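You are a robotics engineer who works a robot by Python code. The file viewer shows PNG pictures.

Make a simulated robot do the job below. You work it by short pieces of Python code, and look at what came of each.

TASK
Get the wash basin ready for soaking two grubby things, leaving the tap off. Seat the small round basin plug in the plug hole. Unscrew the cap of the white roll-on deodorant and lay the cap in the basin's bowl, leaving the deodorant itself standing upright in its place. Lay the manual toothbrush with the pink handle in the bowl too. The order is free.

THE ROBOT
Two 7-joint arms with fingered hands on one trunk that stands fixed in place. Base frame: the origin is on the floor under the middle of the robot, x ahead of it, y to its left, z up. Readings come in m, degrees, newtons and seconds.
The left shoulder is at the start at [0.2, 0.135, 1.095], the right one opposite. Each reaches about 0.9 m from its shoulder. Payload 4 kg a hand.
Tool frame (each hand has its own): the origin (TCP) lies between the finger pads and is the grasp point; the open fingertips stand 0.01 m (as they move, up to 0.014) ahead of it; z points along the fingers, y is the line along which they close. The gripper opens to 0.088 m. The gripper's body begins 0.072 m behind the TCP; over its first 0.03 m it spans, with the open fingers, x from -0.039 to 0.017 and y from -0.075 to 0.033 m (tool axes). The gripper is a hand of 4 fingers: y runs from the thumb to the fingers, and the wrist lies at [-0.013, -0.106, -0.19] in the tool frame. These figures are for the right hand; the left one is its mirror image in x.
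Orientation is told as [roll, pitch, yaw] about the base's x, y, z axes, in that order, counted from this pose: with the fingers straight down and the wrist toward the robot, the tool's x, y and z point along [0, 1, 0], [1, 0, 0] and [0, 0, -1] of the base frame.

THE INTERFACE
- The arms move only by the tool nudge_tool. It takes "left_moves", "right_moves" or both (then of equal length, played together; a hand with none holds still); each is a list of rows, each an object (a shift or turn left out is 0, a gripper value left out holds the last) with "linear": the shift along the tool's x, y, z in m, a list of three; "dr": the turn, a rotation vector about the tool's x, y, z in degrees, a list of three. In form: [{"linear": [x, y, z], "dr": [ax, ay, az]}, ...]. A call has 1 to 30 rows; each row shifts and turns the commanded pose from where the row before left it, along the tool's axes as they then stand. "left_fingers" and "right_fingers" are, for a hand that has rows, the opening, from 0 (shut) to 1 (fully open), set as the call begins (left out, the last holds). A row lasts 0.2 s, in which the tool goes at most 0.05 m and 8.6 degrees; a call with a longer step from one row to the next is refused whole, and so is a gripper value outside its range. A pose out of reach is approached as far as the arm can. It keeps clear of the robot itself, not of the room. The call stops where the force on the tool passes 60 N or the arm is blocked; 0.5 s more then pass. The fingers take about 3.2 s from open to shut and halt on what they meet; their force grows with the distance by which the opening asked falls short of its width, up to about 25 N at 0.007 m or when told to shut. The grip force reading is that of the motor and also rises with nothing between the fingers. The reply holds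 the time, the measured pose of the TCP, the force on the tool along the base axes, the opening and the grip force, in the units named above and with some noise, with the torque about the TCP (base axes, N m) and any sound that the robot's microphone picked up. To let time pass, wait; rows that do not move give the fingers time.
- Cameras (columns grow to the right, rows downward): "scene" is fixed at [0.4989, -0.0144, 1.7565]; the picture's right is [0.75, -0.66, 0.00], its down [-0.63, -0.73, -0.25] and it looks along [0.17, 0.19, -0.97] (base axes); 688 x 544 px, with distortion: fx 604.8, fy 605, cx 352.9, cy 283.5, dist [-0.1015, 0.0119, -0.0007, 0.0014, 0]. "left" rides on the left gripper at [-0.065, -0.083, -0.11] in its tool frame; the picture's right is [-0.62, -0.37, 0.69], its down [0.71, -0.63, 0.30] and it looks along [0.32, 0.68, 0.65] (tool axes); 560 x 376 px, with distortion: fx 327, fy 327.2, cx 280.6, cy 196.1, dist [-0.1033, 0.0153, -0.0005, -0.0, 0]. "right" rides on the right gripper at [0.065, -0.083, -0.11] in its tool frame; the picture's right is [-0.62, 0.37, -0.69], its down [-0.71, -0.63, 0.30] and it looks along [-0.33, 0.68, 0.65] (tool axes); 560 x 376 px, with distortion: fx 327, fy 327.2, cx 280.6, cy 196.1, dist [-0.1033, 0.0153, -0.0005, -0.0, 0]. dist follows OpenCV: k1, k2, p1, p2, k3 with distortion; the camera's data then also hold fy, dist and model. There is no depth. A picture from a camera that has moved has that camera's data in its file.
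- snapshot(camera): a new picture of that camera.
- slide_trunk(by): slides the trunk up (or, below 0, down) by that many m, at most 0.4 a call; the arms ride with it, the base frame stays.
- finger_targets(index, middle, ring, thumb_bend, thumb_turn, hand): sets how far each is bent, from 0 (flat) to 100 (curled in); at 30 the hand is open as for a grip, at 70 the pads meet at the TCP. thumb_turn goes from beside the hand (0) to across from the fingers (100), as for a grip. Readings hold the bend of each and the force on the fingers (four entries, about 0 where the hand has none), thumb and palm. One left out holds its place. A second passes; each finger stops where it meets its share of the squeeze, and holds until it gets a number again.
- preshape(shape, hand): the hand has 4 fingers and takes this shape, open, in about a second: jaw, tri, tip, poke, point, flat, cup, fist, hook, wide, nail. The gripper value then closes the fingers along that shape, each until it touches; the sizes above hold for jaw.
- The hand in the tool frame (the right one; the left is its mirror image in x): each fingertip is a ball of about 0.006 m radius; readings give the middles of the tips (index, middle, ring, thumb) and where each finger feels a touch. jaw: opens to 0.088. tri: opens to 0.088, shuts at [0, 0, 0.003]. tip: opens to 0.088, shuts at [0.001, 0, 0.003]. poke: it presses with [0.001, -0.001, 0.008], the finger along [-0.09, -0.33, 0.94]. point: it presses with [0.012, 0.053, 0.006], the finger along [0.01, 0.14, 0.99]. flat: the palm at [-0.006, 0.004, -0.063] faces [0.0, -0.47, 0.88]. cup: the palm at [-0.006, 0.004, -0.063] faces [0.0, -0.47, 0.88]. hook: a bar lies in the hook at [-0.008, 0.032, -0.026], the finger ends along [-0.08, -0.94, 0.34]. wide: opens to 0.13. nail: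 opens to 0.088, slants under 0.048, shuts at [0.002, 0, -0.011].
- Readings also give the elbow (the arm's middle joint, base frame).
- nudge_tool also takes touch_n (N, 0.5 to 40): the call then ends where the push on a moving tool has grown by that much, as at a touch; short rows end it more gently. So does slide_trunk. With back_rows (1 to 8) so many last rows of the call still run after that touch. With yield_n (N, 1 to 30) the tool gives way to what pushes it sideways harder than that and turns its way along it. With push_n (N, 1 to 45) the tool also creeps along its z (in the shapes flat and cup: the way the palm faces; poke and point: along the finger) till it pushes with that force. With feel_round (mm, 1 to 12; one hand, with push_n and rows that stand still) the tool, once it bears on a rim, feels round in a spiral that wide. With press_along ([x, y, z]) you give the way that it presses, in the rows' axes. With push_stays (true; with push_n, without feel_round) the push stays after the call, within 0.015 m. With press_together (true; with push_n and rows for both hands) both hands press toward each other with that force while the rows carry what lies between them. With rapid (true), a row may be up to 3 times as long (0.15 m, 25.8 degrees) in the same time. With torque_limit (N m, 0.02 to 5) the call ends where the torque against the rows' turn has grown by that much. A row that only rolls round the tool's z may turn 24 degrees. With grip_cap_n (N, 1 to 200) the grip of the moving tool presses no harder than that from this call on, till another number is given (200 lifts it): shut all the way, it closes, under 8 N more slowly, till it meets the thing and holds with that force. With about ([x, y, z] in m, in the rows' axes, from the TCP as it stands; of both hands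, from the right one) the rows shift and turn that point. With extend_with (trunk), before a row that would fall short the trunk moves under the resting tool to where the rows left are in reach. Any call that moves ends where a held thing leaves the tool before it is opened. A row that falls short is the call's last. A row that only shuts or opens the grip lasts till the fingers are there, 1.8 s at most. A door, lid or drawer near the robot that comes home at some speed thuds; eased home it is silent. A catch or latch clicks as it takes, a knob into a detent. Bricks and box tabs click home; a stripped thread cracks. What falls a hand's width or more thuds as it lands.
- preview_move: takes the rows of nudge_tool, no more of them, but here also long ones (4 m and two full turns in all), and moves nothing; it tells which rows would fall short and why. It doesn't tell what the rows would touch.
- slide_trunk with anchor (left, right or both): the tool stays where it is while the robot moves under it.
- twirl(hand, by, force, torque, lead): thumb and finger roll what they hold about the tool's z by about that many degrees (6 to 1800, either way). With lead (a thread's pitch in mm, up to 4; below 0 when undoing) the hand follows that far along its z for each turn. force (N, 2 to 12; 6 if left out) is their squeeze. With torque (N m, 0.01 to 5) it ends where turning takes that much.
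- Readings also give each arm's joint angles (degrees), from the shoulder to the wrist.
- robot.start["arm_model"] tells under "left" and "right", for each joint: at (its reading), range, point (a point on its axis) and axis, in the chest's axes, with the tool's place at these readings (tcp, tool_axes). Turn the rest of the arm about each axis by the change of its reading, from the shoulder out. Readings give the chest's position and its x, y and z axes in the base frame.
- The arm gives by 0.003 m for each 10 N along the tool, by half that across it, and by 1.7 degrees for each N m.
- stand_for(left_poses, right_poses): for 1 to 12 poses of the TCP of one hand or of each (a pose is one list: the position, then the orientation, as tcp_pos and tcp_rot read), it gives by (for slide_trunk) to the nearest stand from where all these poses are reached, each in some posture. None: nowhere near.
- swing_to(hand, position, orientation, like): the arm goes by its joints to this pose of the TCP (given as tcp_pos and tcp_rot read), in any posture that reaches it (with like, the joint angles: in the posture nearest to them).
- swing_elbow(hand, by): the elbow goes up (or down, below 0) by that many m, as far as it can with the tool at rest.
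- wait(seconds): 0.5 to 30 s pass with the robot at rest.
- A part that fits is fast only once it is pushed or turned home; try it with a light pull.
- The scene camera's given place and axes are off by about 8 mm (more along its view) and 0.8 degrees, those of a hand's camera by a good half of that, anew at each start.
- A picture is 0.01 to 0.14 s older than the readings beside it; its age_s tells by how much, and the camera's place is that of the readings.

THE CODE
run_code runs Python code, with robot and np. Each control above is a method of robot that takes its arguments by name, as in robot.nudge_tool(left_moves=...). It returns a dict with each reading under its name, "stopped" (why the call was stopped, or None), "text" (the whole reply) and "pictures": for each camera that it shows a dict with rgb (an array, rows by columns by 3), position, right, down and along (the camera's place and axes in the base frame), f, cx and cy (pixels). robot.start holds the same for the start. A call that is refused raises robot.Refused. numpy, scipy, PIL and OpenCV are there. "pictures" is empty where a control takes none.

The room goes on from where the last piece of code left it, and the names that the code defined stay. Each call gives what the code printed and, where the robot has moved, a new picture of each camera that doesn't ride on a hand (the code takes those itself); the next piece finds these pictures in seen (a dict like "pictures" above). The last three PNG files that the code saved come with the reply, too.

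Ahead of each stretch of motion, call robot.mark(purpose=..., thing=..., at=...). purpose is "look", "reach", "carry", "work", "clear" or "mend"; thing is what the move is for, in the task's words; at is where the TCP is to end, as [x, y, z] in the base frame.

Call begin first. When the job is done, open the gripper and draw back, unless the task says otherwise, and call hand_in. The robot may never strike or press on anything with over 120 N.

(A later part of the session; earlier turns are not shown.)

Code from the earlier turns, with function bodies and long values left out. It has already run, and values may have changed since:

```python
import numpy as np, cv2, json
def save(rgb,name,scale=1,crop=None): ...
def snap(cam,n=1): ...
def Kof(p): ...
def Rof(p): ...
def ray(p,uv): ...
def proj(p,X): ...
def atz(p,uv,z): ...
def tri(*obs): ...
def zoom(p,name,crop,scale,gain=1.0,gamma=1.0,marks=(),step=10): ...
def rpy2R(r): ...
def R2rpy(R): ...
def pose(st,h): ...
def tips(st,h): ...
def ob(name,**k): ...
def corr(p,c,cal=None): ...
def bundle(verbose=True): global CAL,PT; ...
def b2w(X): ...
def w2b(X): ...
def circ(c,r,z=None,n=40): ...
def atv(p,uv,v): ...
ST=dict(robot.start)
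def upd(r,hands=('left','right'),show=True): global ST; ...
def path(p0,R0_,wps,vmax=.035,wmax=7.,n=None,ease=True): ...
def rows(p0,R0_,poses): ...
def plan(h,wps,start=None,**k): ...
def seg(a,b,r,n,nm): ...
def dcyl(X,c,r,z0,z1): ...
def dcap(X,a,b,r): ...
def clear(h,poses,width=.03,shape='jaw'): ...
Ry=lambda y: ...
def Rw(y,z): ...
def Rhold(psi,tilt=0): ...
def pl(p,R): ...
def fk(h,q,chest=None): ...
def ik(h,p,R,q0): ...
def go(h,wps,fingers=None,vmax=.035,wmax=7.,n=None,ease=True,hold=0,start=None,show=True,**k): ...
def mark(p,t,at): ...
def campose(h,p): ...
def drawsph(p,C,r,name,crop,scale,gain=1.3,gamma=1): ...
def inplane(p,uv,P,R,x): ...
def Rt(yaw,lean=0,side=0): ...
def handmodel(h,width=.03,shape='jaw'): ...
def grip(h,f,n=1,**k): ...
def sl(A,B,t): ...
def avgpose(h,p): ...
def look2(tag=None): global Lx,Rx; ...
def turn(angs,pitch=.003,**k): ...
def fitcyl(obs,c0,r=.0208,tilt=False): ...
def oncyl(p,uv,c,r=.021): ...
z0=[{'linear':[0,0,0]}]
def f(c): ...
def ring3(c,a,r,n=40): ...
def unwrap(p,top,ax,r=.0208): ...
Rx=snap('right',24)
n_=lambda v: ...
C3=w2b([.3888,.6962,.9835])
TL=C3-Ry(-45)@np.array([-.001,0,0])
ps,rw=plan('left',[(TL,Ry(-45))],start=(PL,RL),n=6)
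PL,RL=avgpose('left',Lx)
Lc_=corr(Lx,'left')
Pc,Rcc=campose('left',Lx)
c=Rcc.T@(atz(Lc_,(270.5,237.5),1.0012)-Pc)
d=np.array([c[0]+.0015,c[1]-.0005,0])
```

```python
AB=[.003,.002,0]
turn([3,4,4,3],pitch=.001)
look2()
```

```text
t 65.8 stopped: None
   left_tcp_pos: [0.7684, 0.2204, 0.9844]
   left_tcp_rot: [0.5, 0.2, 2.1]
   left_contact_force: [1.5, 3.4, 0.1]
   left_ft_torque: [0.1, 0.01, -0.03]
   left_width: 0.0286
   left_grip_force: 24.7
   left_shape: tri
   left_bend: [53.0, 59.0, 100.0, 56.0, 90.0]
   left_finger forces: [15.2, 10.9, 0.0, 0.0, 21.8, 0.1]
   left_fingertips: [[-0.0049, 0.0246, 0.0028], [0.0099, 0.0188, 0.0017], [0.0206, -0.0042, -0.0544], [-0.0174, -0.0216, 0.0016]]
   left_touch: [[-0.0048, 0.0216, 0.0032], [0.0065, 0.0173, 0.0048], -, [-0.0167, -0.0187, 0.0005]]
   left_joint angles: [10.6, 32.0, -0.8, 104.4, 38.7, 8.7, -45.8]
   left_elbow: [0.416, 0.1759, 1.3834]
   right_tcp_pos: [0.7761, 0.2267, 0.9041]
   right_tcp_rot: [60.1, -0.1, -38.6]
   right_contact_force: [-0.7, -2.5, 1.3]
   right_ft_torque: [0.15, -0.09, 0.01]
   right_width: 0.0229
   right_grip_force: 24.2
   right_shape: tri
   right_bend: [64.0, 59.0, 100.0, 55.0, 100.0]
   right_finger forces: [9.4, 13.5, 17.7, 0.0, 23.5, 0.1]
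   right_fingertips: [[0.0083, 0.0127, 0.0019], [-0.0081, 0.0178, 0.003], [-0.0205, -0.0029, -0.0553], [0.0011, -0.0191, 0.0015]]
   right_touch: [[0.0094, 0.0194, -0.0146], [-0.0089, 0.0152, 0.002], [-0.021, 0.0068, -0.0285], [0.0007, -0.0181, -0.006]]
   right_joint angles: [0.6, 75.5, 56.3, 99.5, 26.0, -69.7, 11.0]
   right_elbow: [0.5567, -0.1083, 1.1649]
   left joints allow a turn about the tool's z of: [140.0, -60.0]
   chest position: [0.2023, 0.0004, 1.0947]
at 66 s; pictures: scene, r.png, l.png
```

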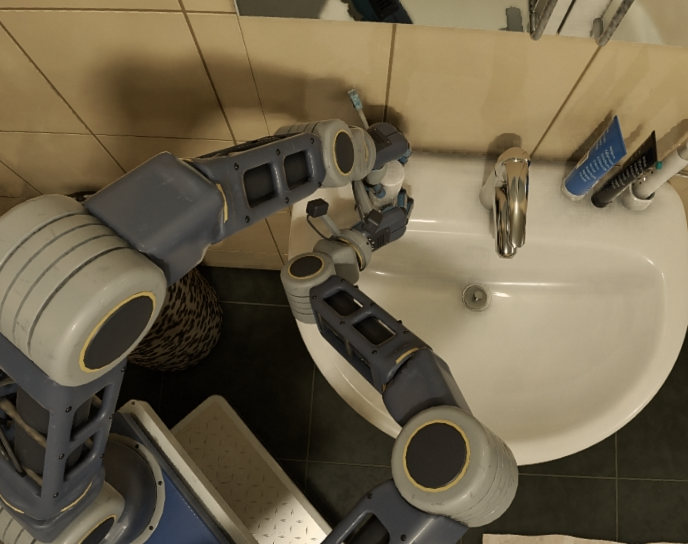

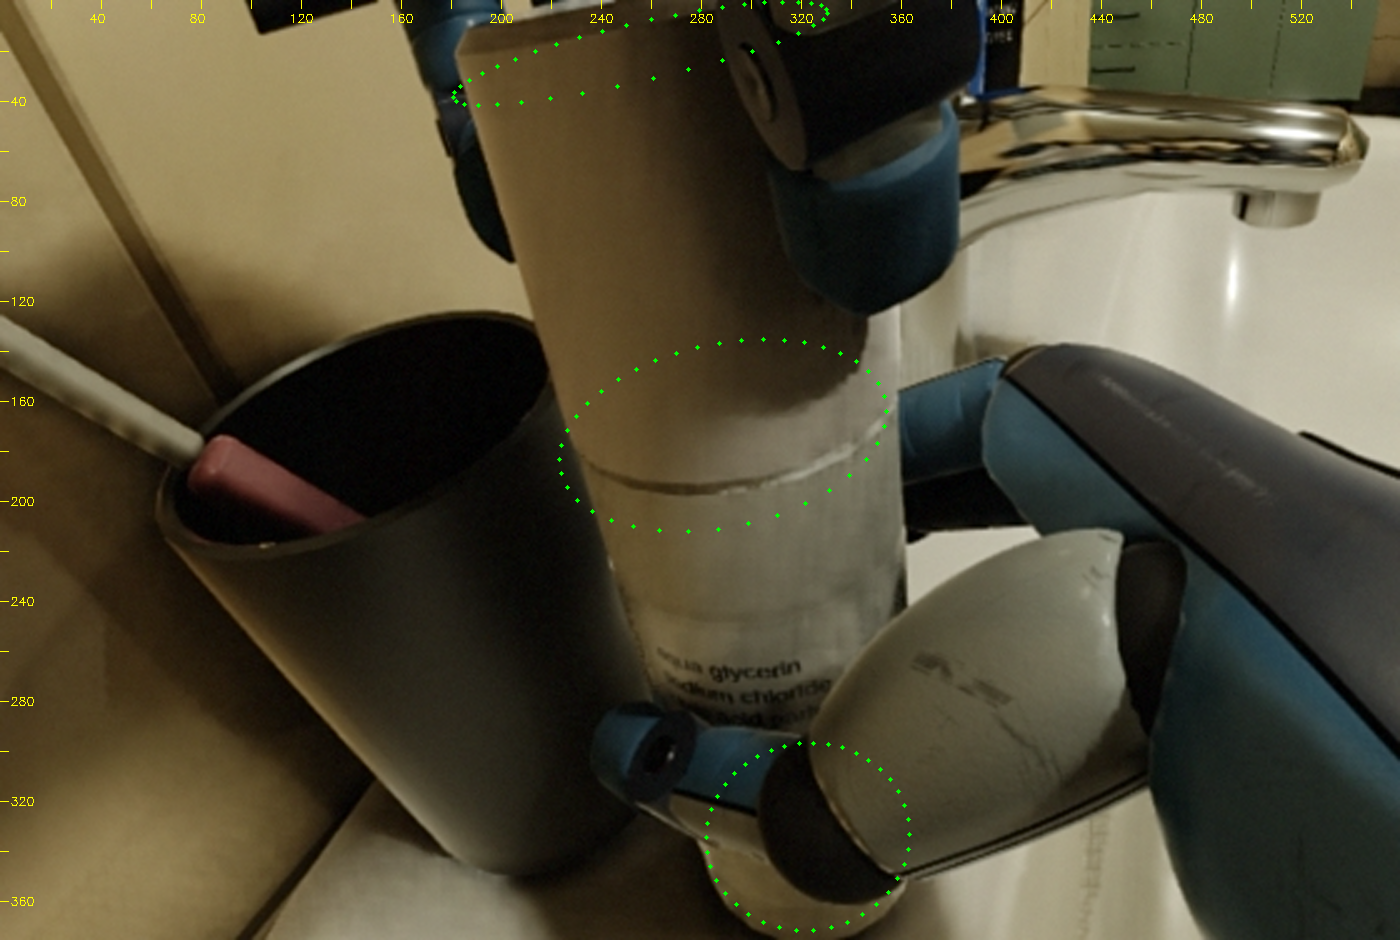

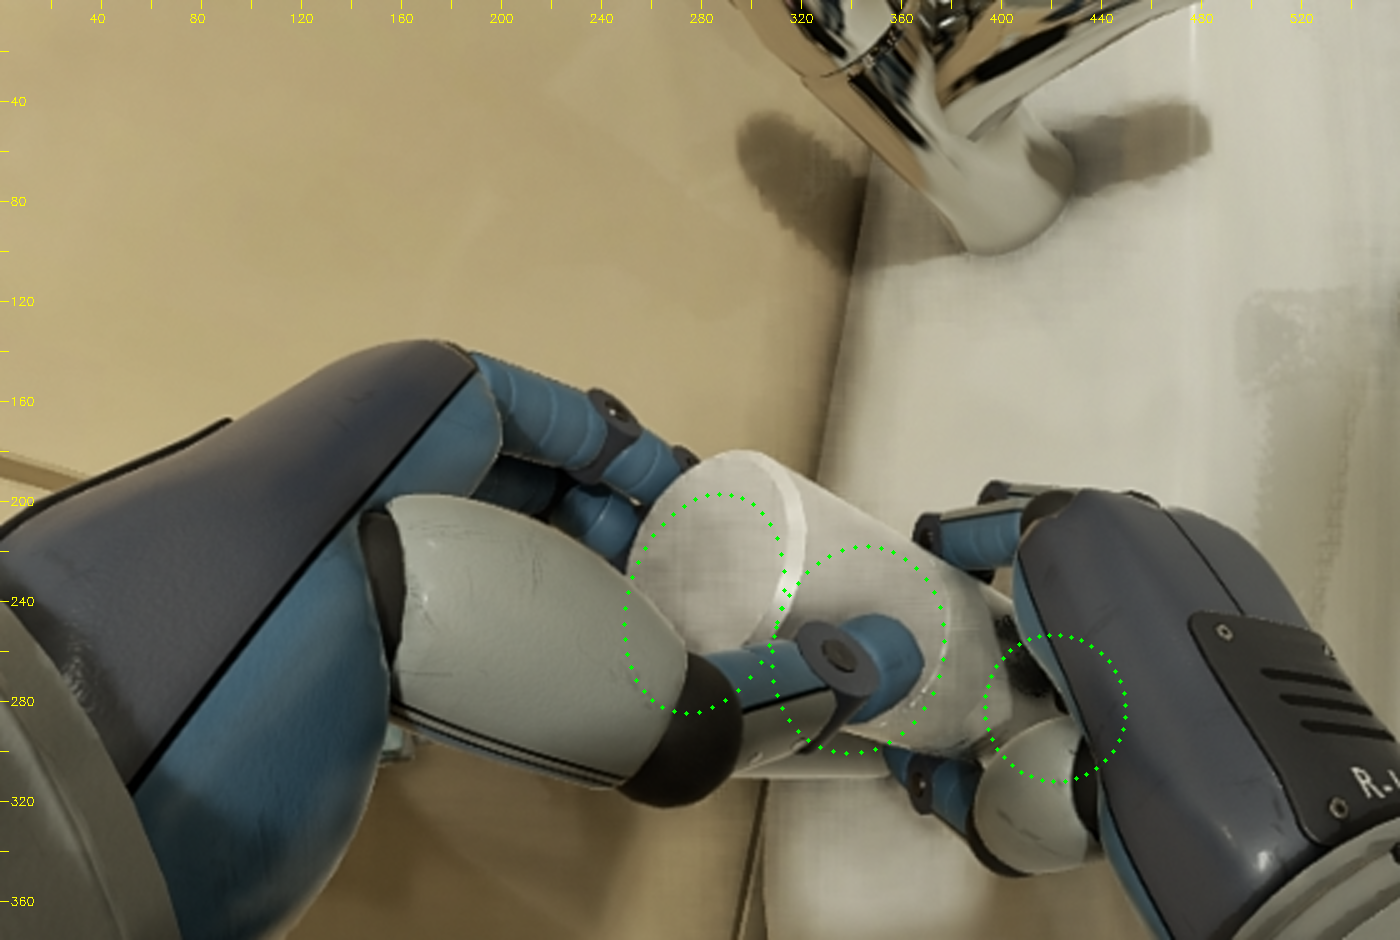

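```python
PL,RL=avgpose('left',Lx)
C4=w2b([.3892,.6955,PL[2]])
print('axis in tool',RL.T@(C4-PL),'cap',RL.T@(atz(corr(Lx,'left'),(282,223),1.002)-PL))
print(robot.preview_move(left_moves=[{'linear':[0,0,-.0001],'dr':[0,0,-8]}]*16)['text'])
AB=(RL.T@(C4-PL)).tolist()
turn([3,6,8,8,5],pitch=.003,grip_cap_n=9,left_fingers=0)
look2()
```

```text
axis in tool [-3.27174212e-03 -1.84093859e-03 -2.11166224e-05] cap [-0.01005995  0.00090147 -0.01813364]
every row is in reach
left fingertips at the last pose, as now bent (base frame): [[0.755, 0.242, 0.982], [0.748, 0.227, 0.983], [0.754, 0.202, 1.04], [0.794, 0.214, 0.984]]
t 67.3 stopped: None
   left_tcp_pos: [0.7665, 0.2189, 0.9846]
   left_tcp_rot: [0.3, 0.1, 32.2]
   left_contact_force: [2.2, -0.4, 0.3]
   left_ft_torque: [0.01, 0.02, -0.03]
   left_width: 0.0353
   left_grip_force: 9.2
   left_shape: tri
   left_bend: [53.0, 54.0, 100.0, 55.0, 100.0]
   left_finger forces: [6.8, 4.5, 0.0, 0.0, 8.9, 0.1]
   left_fingertips: [[-0.0076, 0.0241, 0.0028], [0.0081, 0.0236, 0.0031], [0.0206, -0.0042, -0.0544], [0.001, -0.025, 0.0025]]
   left_touch: [[-0.0061, 0.0213, 0.0028], [0.0062, 0.0205, 0.0031], -, [0.0002, -0.0212, 0.0023]]
   left_joint angles: [-28.5, 40.6, -46.1, 104.3, 42.4, 14.4, -7.7]
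   left_elbow: [0.4361, 0.0365, 1.3512]
   right_tcp_pos: [0.7762, 0.2287, 0.9035]
   right_tcp_rot: [59.9, -0.5, -38.7]
   right_contact_force: [-1.5, -0.1, 0.1]
   right_ft_torque: [-0.04, -0.16, 0.03]
   right_width: 0.0221
   right_grip_force: 23.7
   right_shape: tri
   right_bend: [64.0, 60.0, 100.0, 58.0, 100.0]
   right_finger forces: [6.7, 12.4, 17.2, 0.1, 26.9, 0.0]
   right_fingertips: [[0.0075, 0.0124, 0.0024], [-0.0081, 0.0178, 0.003], [-0.0213, -0.0032, -0.0552], [-0.0004, -0.0204, 0.0018]]
   right_touch: [[0.0085, 0.0185, -0.0139], [-0.0087, 0.0155, 0.0006], [-0.021, 0.0057, -0.0288], [-0.001, -0.019, -0.0058]]
   right_joint angles: [0.2, 75.6, 56.2, 99.3, 26.1, -70.0, 10.8]
   right_elbow: [0.5546, -0.1049, 1.1619]
   left joints allow a turn about the tool's z of: [180.0, -30.0]
   chest position: [0.2024, 0.0003, 1.0947]
at 67 s; pictures: scene, r.png, l.png
```

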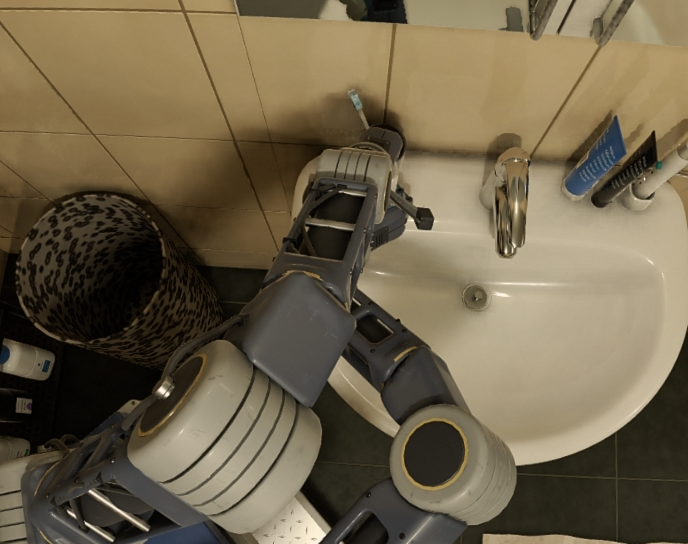

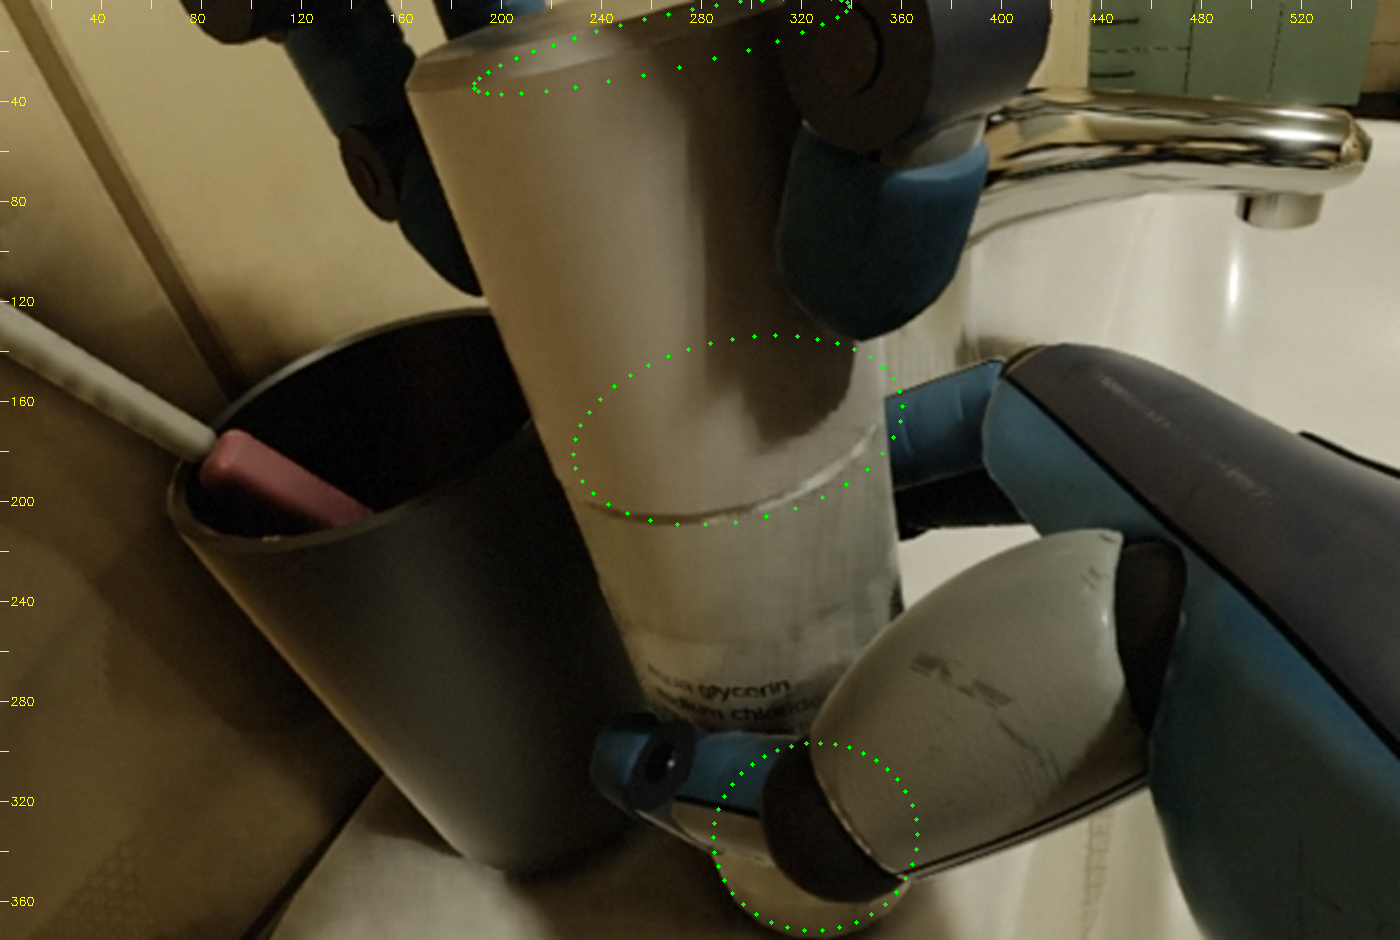

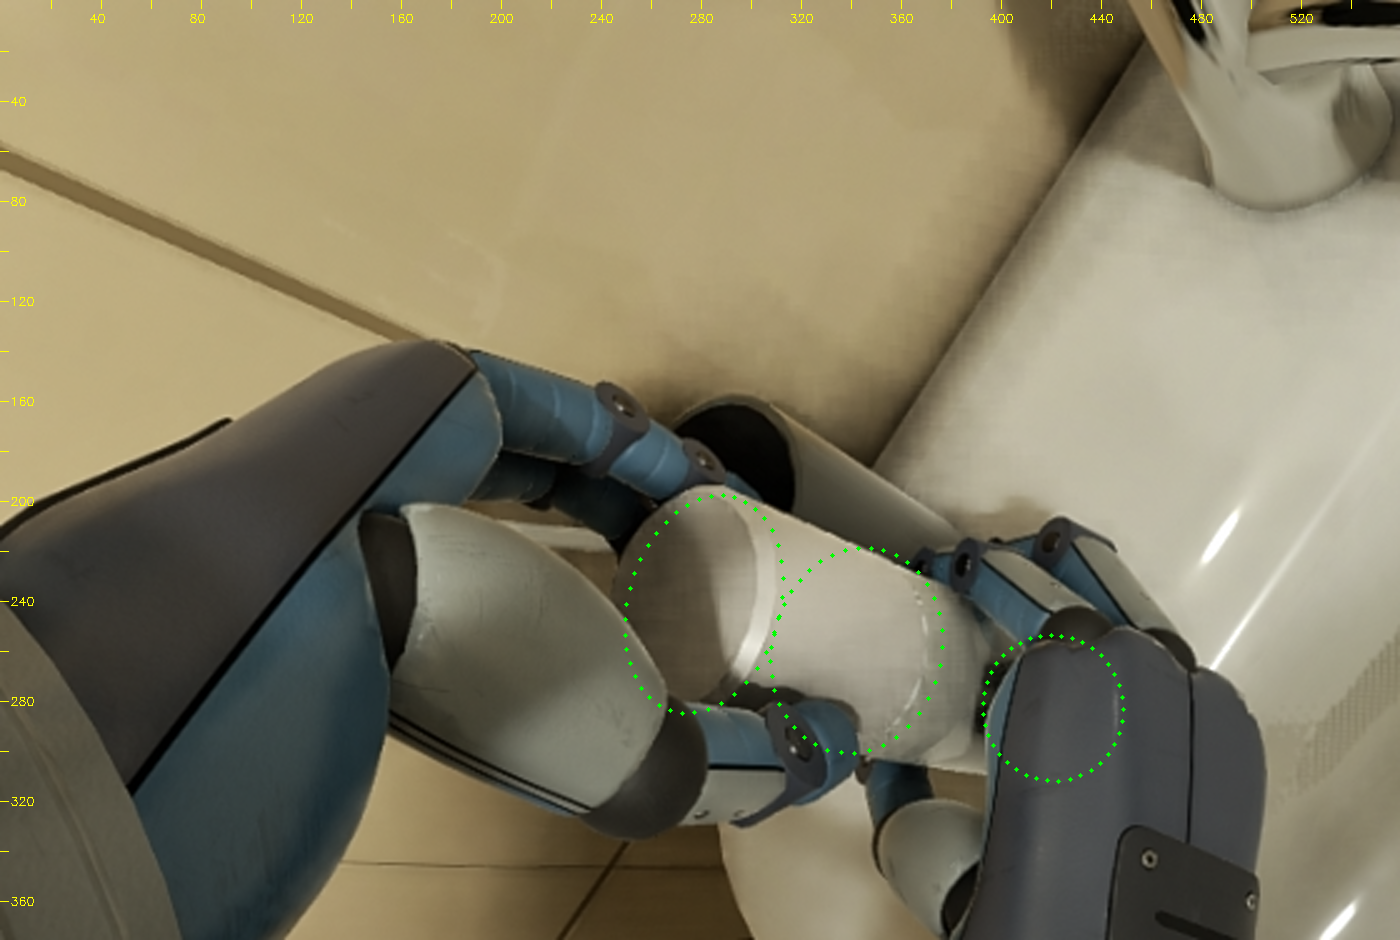

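```python
def brief():
    print('t',ST['clock'],ST['stopped'],'L',b2w(ST['left_tcp_pos']).round(4),ST['left_tcp_rot'],'F',ST['left_contact_force'],'T',ST['left_ft_torque'],'w',ST['left_width'],ST['left_finger forces'][:5],ST['left_joint angles'],ST['left_elbow'],'| R',b2w(ST['right_tcp_pos']).round(4),ST['right_contact_force'],[l for l in ST['text'].split('\n') if 'allow' in l and 'left' in l or 'sound' in l or 'heard' in l])
def trows(angs,pitch): return [{'linear':[0,0,-pitch*a/360],'dr':[0,0,-a]} for a in angs]
AB=[-.0005,.001,0]
upd(robot.nudge_tool(left_moves=trows([5,8,7,3],.003),about=AB),show=False);brief()
look2()
```

```text
t 69.1 None L [0.3859 0.6973 0.9839] [0.4, -0.4, 55.0] F [1.6, -2.0, 1.9] T [-0.04, 0.01, -0.08] w 0.0351 [6.3, 3.7, 0.0, 0.0, 9.3] [-42.1, 56.6, -68.0, 99.1, 43.2, 30.7, 21.3] [0.4505, -0.0471, 1.285] | R [0.3869 0.7109 0.9032] [-1.3, 2.2, 0.4] ["left joints allow a turn about the tool's z of: [200.0, -10.0]"]
at 69 s; pictures: scene, r.png, l.png
```

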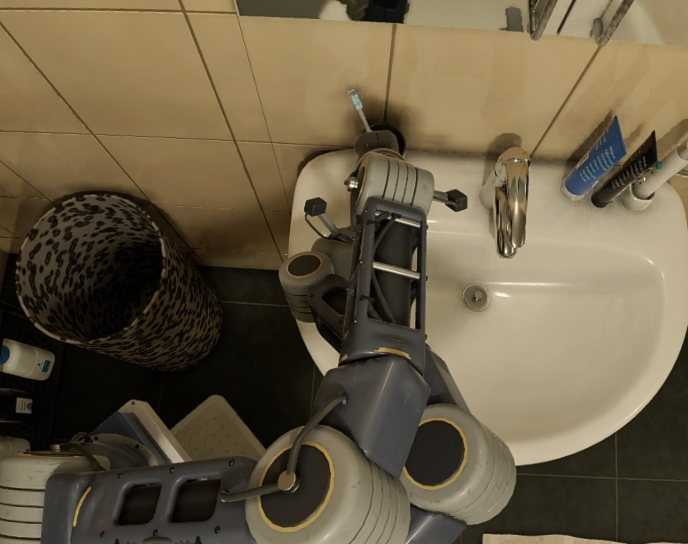

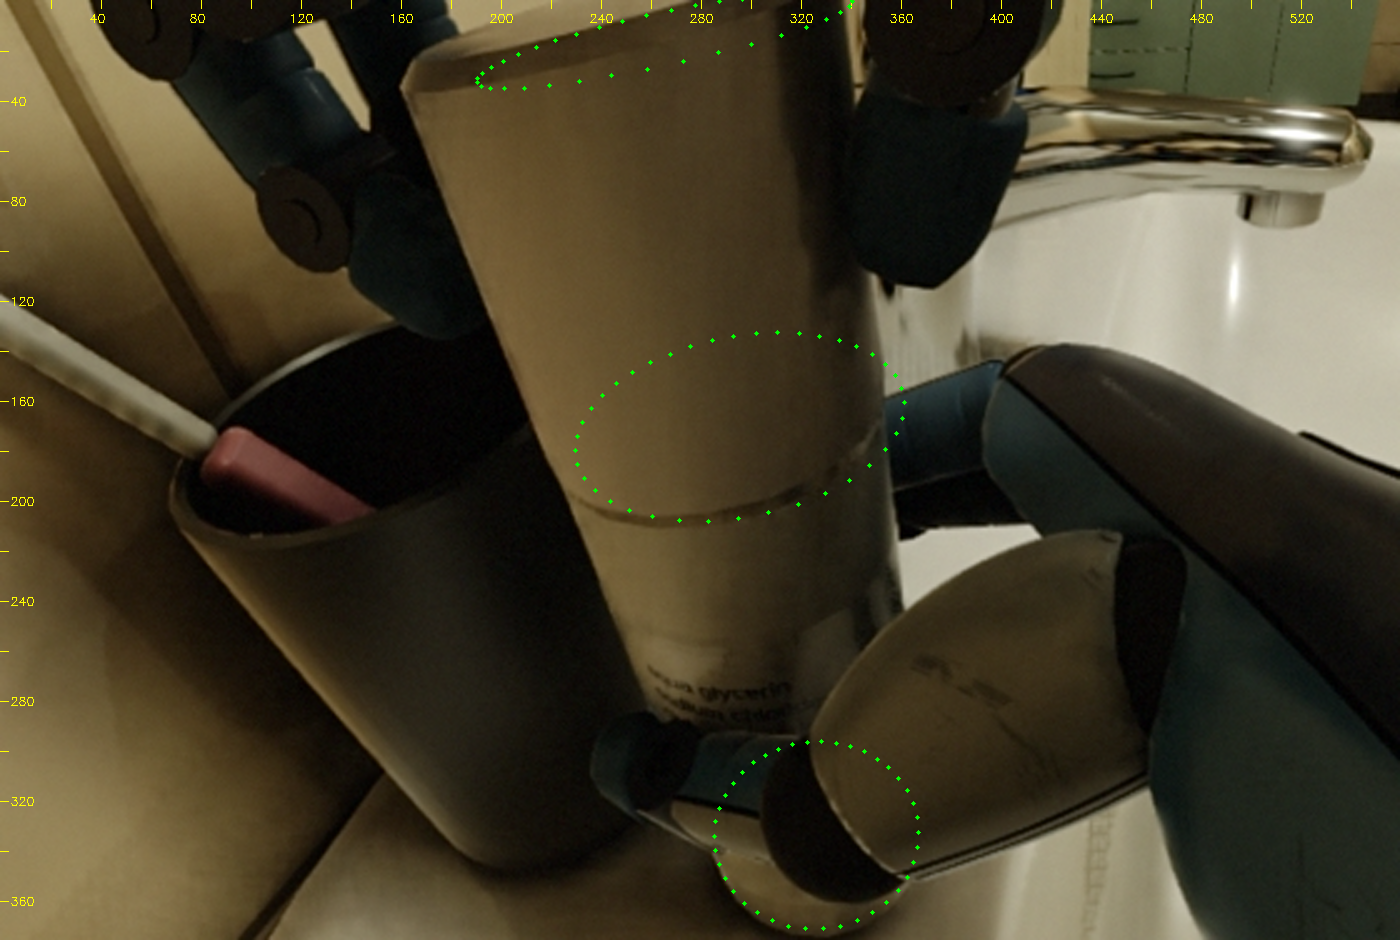

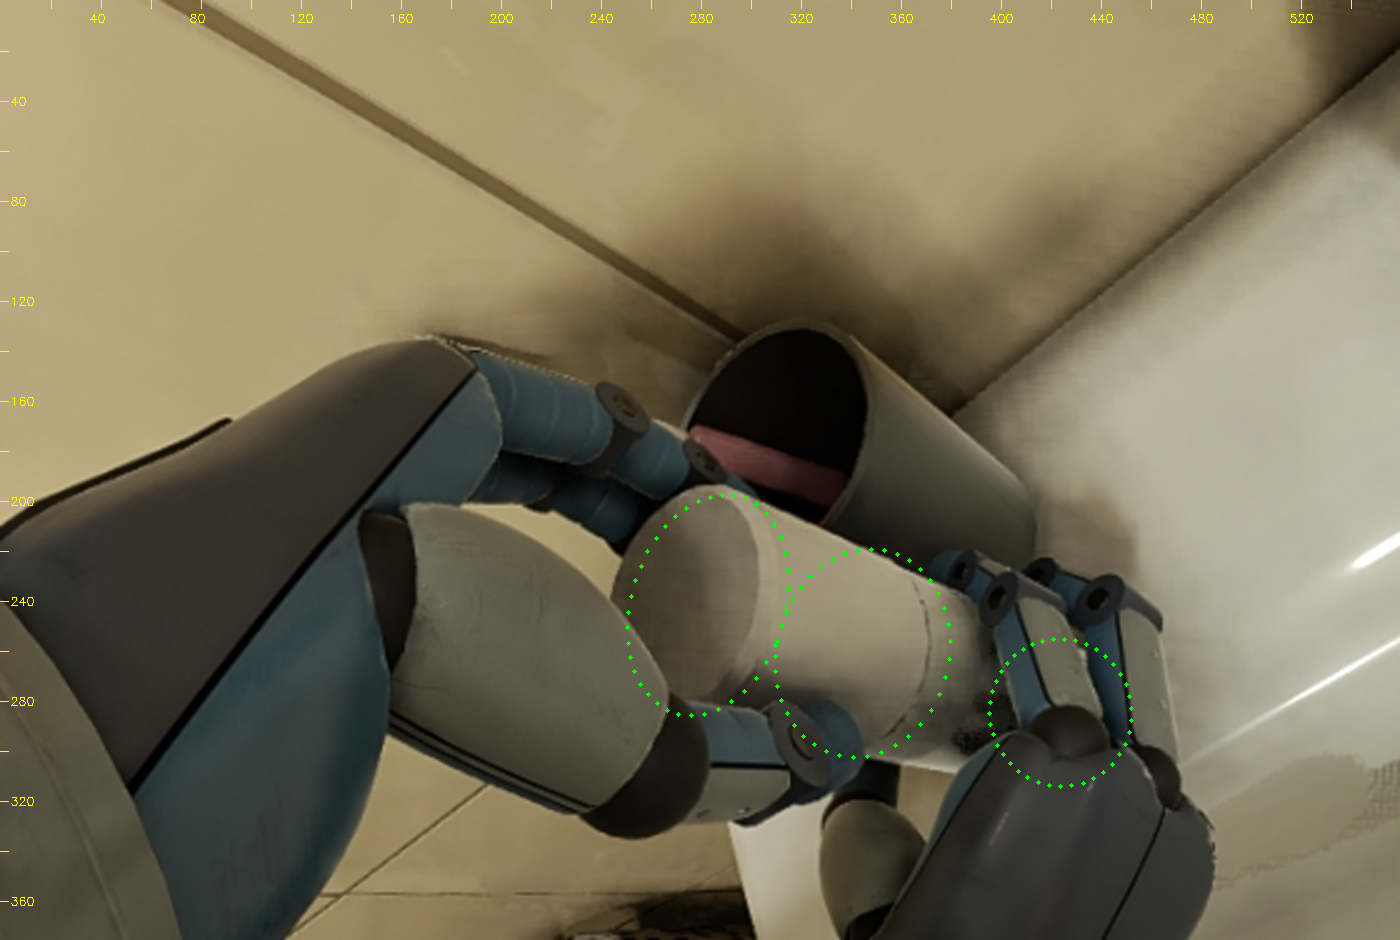

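```python
def roll(angs): return [{'dr':[0,0,-float(a)]} for a in angs]
def spread(total,n):
    w=np.minimum(1,np.minimum(np.arange(1,n+1),np.arange(n,0,-1))/2);return w/w.sum()*total
def stroke(ctr,y0=-50,y1=38):
    P,R=pose(ST,'left');yaw=ST['left_tcp_rot'][2]
    d=R.T@(ctr-P)
    mark('work','cap of the roll-on deodorant',ctr)
    upd(robot.nudge_tool(left_moves=z0+[{'linear':d.tolist()}]+roll(spread(y0-yaw,8)),left_fingers=.6),show=False);brief()
    if ST['stopped']: return
    P,R=pose(ST,'left');d=R.T@(ctr-P)
    upd(robot.nudge_tool(left_moves=[{'linear':d.tolist()}]+z0*4,left_fingers=0),show=False);brief()
    if ST['stopped'] or ST['left_finger forces'][4]<4: return
    upd(robot.nudge_tool(left_moves=roll(spread(y1-y0,9)),torque_limit=.4),show=False);brief()
stroke(w2b([.388,.697,.9848]))
look2()
```

```text
t 72.8 None L [0.3895 0.6968 0.9837] [0.0, 0.5, -49.9] F [0.1, 0.8, 0.4] T [-0.03, 0.01, 0.0] w 0.0536 [0.0, 0.0, 0.0, 0.1, 0.1] [23.1, 40.5, 6.9, 88.1, 43.2, 45.4, -97.8] [0.4417, 0.2326, 1.3444] | R [0.3874 0.7105 0.9033] [-0.1, 0.5, -0.3] ["left joints allow a turn about the tool's z of: [90.0, -110.0]"]
t 74.3 None L [0.389  0.6953 0.9845] [0.1, 0.3, -49.9] F [0.3, -0.7, -0.2] T [0.0, -0.02, -0.03] w 0.0349 [4.7, 4.2, 0.0, 0.1, 8.1] [23.2, 40.4, 6.9, 88.1, 43.2, 45.5, -97.8] [0.4422, 0.236, 1.3453] | R [0.387  0.7107 0.9032] [0.7, 1.5, 0.1] ["left joints allow a turn about the tool's z of: [90.0, -110.0]"]
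t 76.6 None L [0.3896 0.6949 0.9859] [0.1, 0.0, 38.3] F [1.0, -0.8, -0.3] T [0.02, 0.02, -0.04] w 0.0356 [4.7, 4.5, 0.0, 0.0, 8.4] [-36.6, 47.4, -58.3, 103.1, 52.1, 20.9, -6.6] [0.4441, -0.0077, 1.326] | R [0.3872 0.7102 0.9037] [-2.4, 0.9, 0.9] ["left joints allow a turn about the tool's z of: [180.0, -20.0]"]
at 77 s; pictures: scene, r.png, l.png
```

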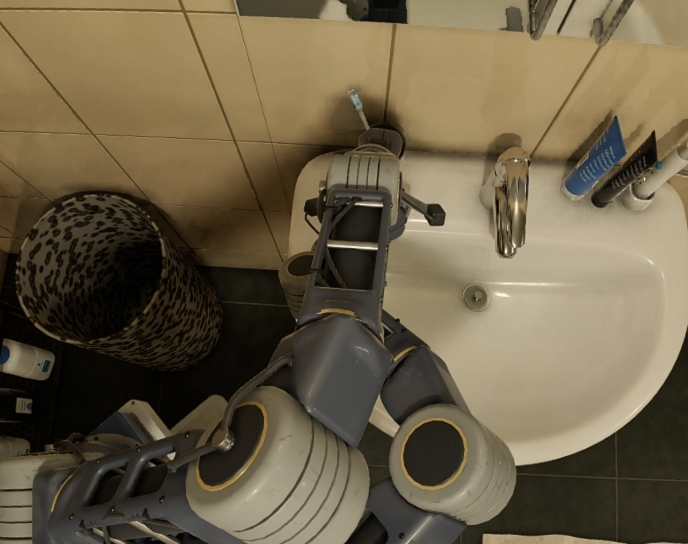

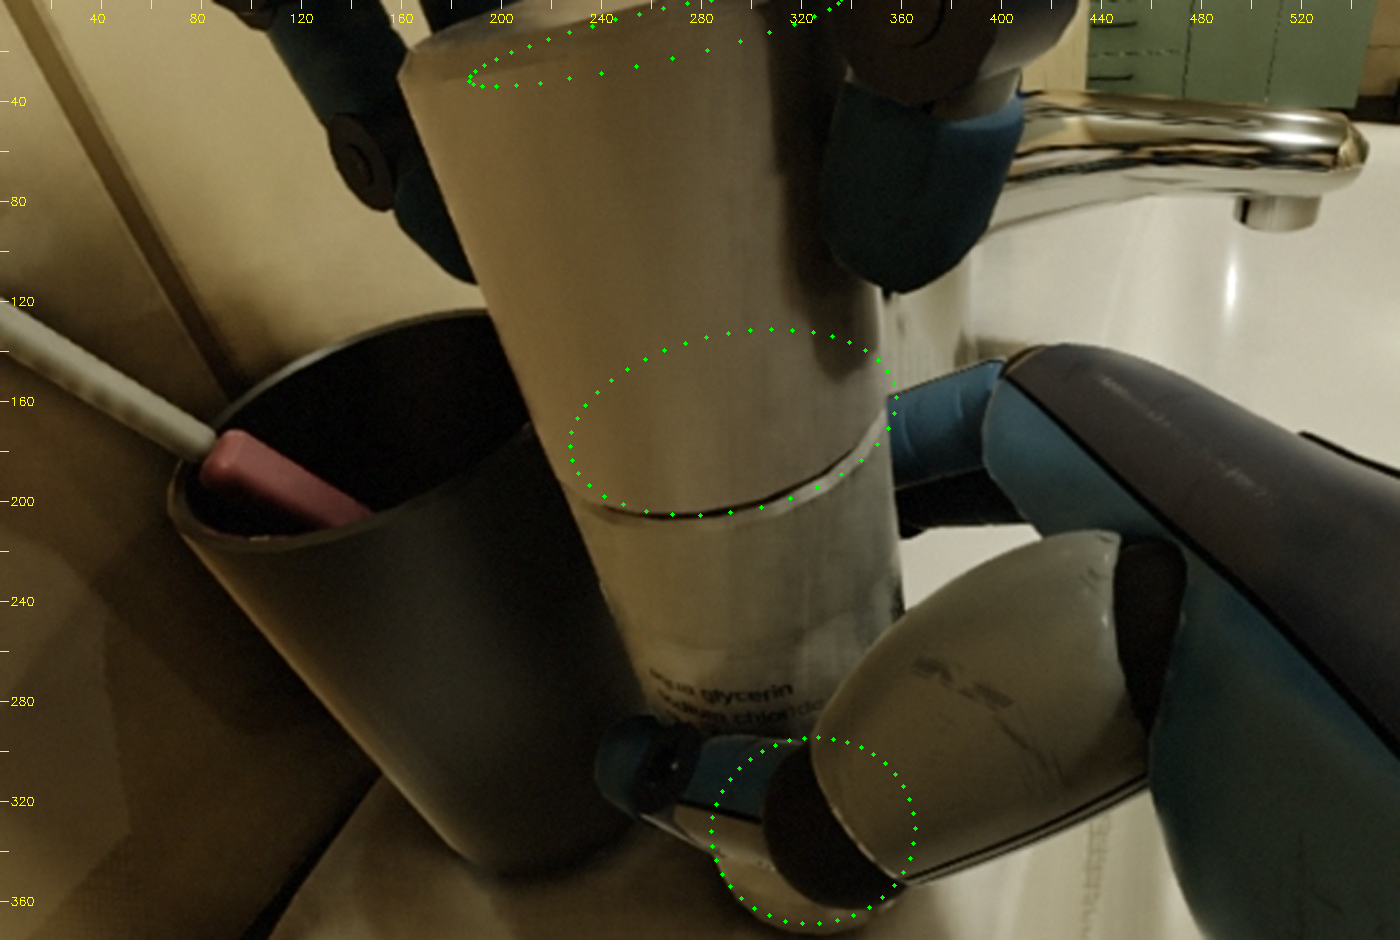

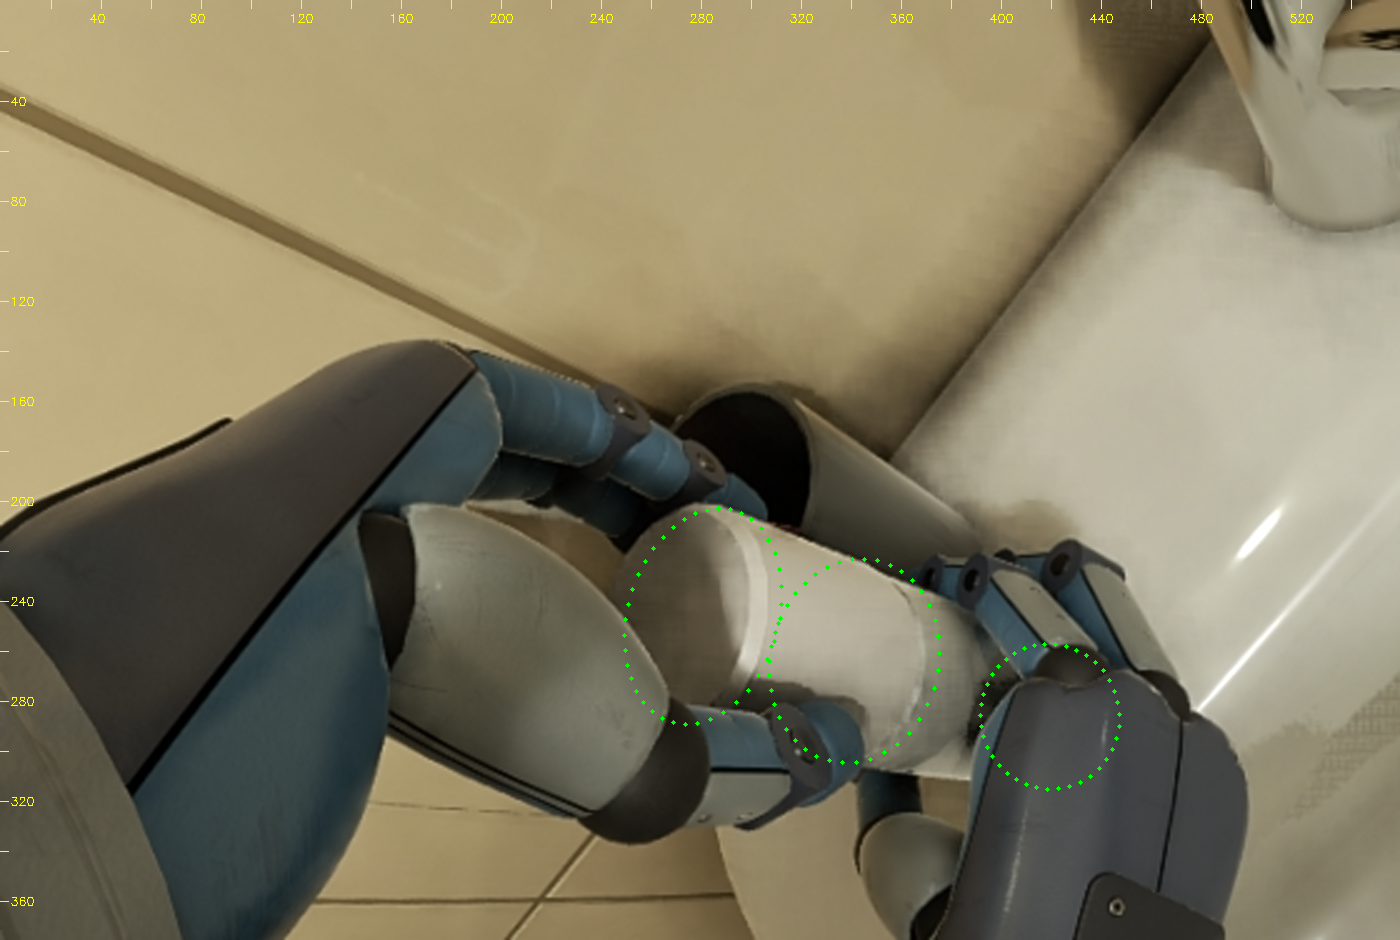

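```python
stroke(w2b([.388,.6975,.986]),-54,42)
def pull():
    upd(robot.nudge_tool(left_moves=[{'linear':[0,0,-.0015]}]*5,touch_n=3),show=False);brief()
if not ST['stopped']: pull()
look2()
```

```text
t 79.6 None L [0.3857 0.6973 0.9863] [-0.2, 0.4, -54.4] F [-0.6, -0.2, -0.4] T [0.02, 0.01, 0.0] w 0.0536 [0.0, 0.0, 0.1, 0.0, 0.1] [21.0, 41.5, 3.0, 85.4, 44.5, 50.9, -101.6] [0.4491, 0.231, 1.3391] | R [0.3872 0.7105 0.9033] [0.1, -0.3, -0.7] ["left joints allow a turn about the tool's z of: [90.0, -110.0]"]
t 81.1 None L [0.3891 0.6984 0.9851] [-0.1, 0.3, -54.3] F [-0.1, -0.2, 0.0] T [0.02, -0.02, 0.04] w 0.037 [3.9, 3.8, 0.1, 0.1, 7.0] [20.8, 41.6, 2.9, 85.2, 44.5, 50.7, -101.2] [0.4502, 0.2311, 1.3387] | R [0.3872 0.7106 0.9032] [-0.3, 1.1, -0.7] ["left joints allow a turn about the tool's z of: [90.0, -110.0]"]
t 83.7 None L [0.3894 0.6983 0.9855] [0.1, -0.2, 41.7] F [-0.3, -1.0, 2.8] T [-0.09, 0.06, -0.01] w 0.0369 [4.0, 3.6, 0.1, 0.0, 9.3] [-38.7, 50.7, -62.5, 101.9, 53.3, 24.2, -2.6] [0.4488, -0.0202, 1.312] | R [0.3878 0.7106 0.903 ] [1.0, 1.8, -0.3] ["left joints allow a turn about the tool's z of: [180.0, -10.0]"]
t 85.7 None L [0.3878 0.6989 0.9921] [0.2, -0.3, 41.7] F [-0.7, -1.3, -0.7] T [-0.02, -0.02, -0.03] w 0.0362 [3.8, 4.1, 0.0, 0.1, 8.9] [-39.1, 50.3, -63.3, 101.8, 52.6, 24.7, -2.3] [0.4466, -0.0218, 1.3137] | R [0.3873 0.7106 0.9034] [0.2, 1.1, -0.4] ["left joints allow a turn about the tool's z of: [180.0, -20.0]"]
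at 86 s; pictures: scene, r.png, l.png
```

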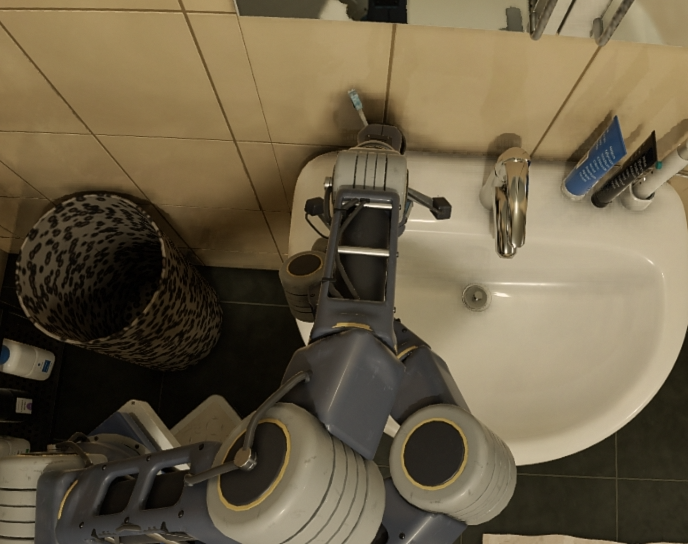

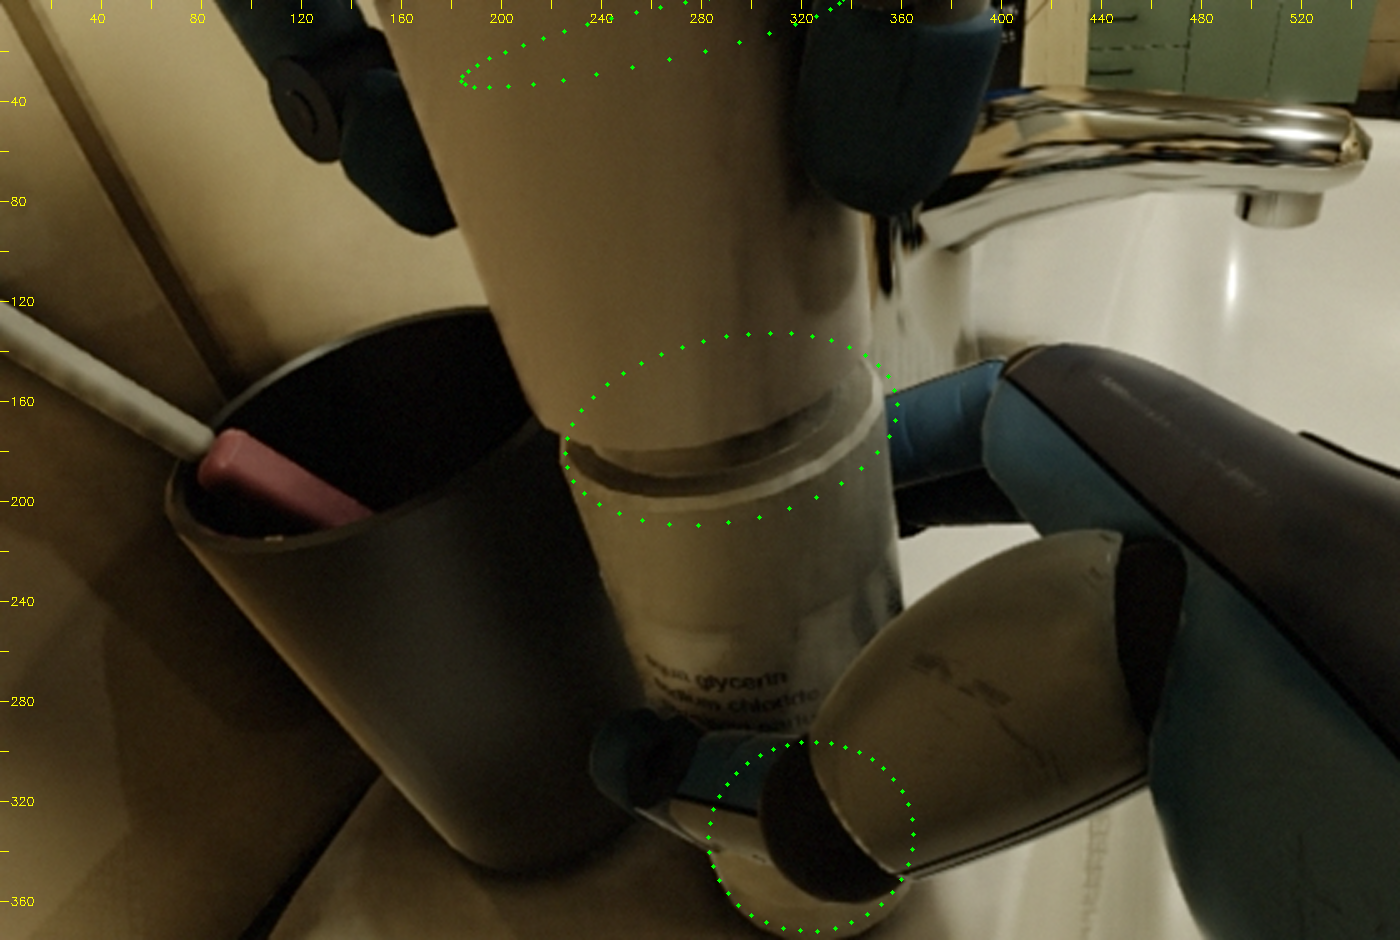

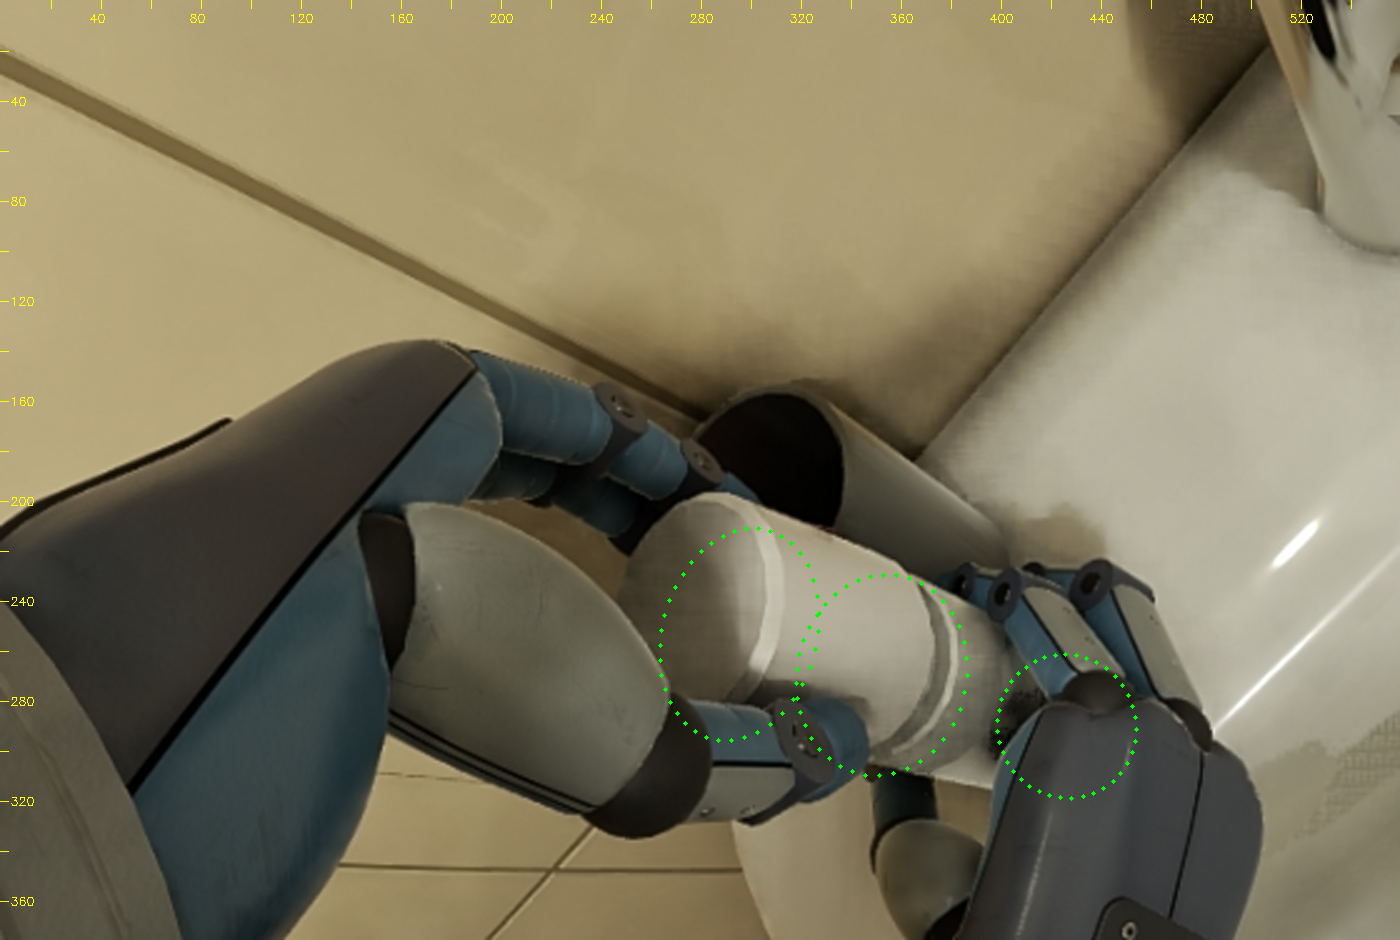

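```python
P,R=pose(ST,'left')
mark('carry','cap of the roll-on deodorant',P+[0,0,.062])
go('left',[(P+[0,0,.03],R),(P+[0,0,.062],Ry(0))],vmax=.012,wmax=8,show=False);brief()
PR,RR=pose(ST,'right')
mark('work','white roll-on deodorant',PR-[0,0,.002])
upd(robot.nudge_tool(right_moves=[{'linear':(RR.T@np.array([0,0,-.001])).tolist()}]*5,touch_n=2),('right',))
look2()
```

```text
uvz [0.3882 0.699  1.0555]
t 88.3 None L [0.3882 0.699  1.0555] [0.0, -0.2, 0.2] F [0.1, 0.8, 0.2] T [0.0, 0.0, 0.01] w 0.0366 [4.4, 4.6, 0.0, 0.0, 8.9] [-13.0, 29.4, -33.6, 100.2, 57.0, 27.4, -57.4] [0.4023, 0.1097, 1.3948] | R [0.3873 0.7104 0.9034] [-0.2, -0.2, -1.1] ["left joints allow a turn about the tool's z of: [120.0, -70.0]"]
t 89.6 stopped: stopped in row 4 (right hand): the force on the tool changed by as much as was asked; the commanded pose now lies on the row's line, as far along as the tool got
   right_tcp_pos: [0.7781, 0.2277, 0.9043]
   right_tcp_rot: [59.8, -0.2, -38.8]
   right_contact_force: [-0.7, -0.1, 1.7]
   right_ft_torque: [-0.06, 0.01, -0.06]
   right_width: 0.0243
   right_grip_force: 20.8
   right_shape: tri
   right_bend: [64.0, 60.0, 100.0, 55.0, 100.0]
   right_finger forces: [6.2, 10.1, 18.7, 0.0, 24.1, 0.0]
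   right_fingertips: [[0.0084, 0.0122, 0.003], [-0.0081, 0.0184, 0.0033], [-0.0209, -0.0024, -0.0556], [0.0002, -0.0209, 0.0024]]
   right_touch: [[0.0092, 0.0188, -0.0154], [-0.0092, 0.0149, 0.0007], [-0.0207, 0.0057, -0.029], [-0.0016, -0.0187, -0.0056]]
   right_joint angles: [0.1, 75.6, 56.1, 98.9, 26.4, -69.6, 10.8]
   right_elbow: [0.5566, -0.1072, 1.166]
   right joints allow a turn about the tool's z of: [240.0, -250.0]
   chest position: [0.2018, -0.0009, 1.0942]
   stopped in row 4 (right hand): the force on the tool changed by as much as was asked; the commanded pose now lies on the row's line, as far along as the tool got
at 90 s; pictures: scene, r.png, l.png
```

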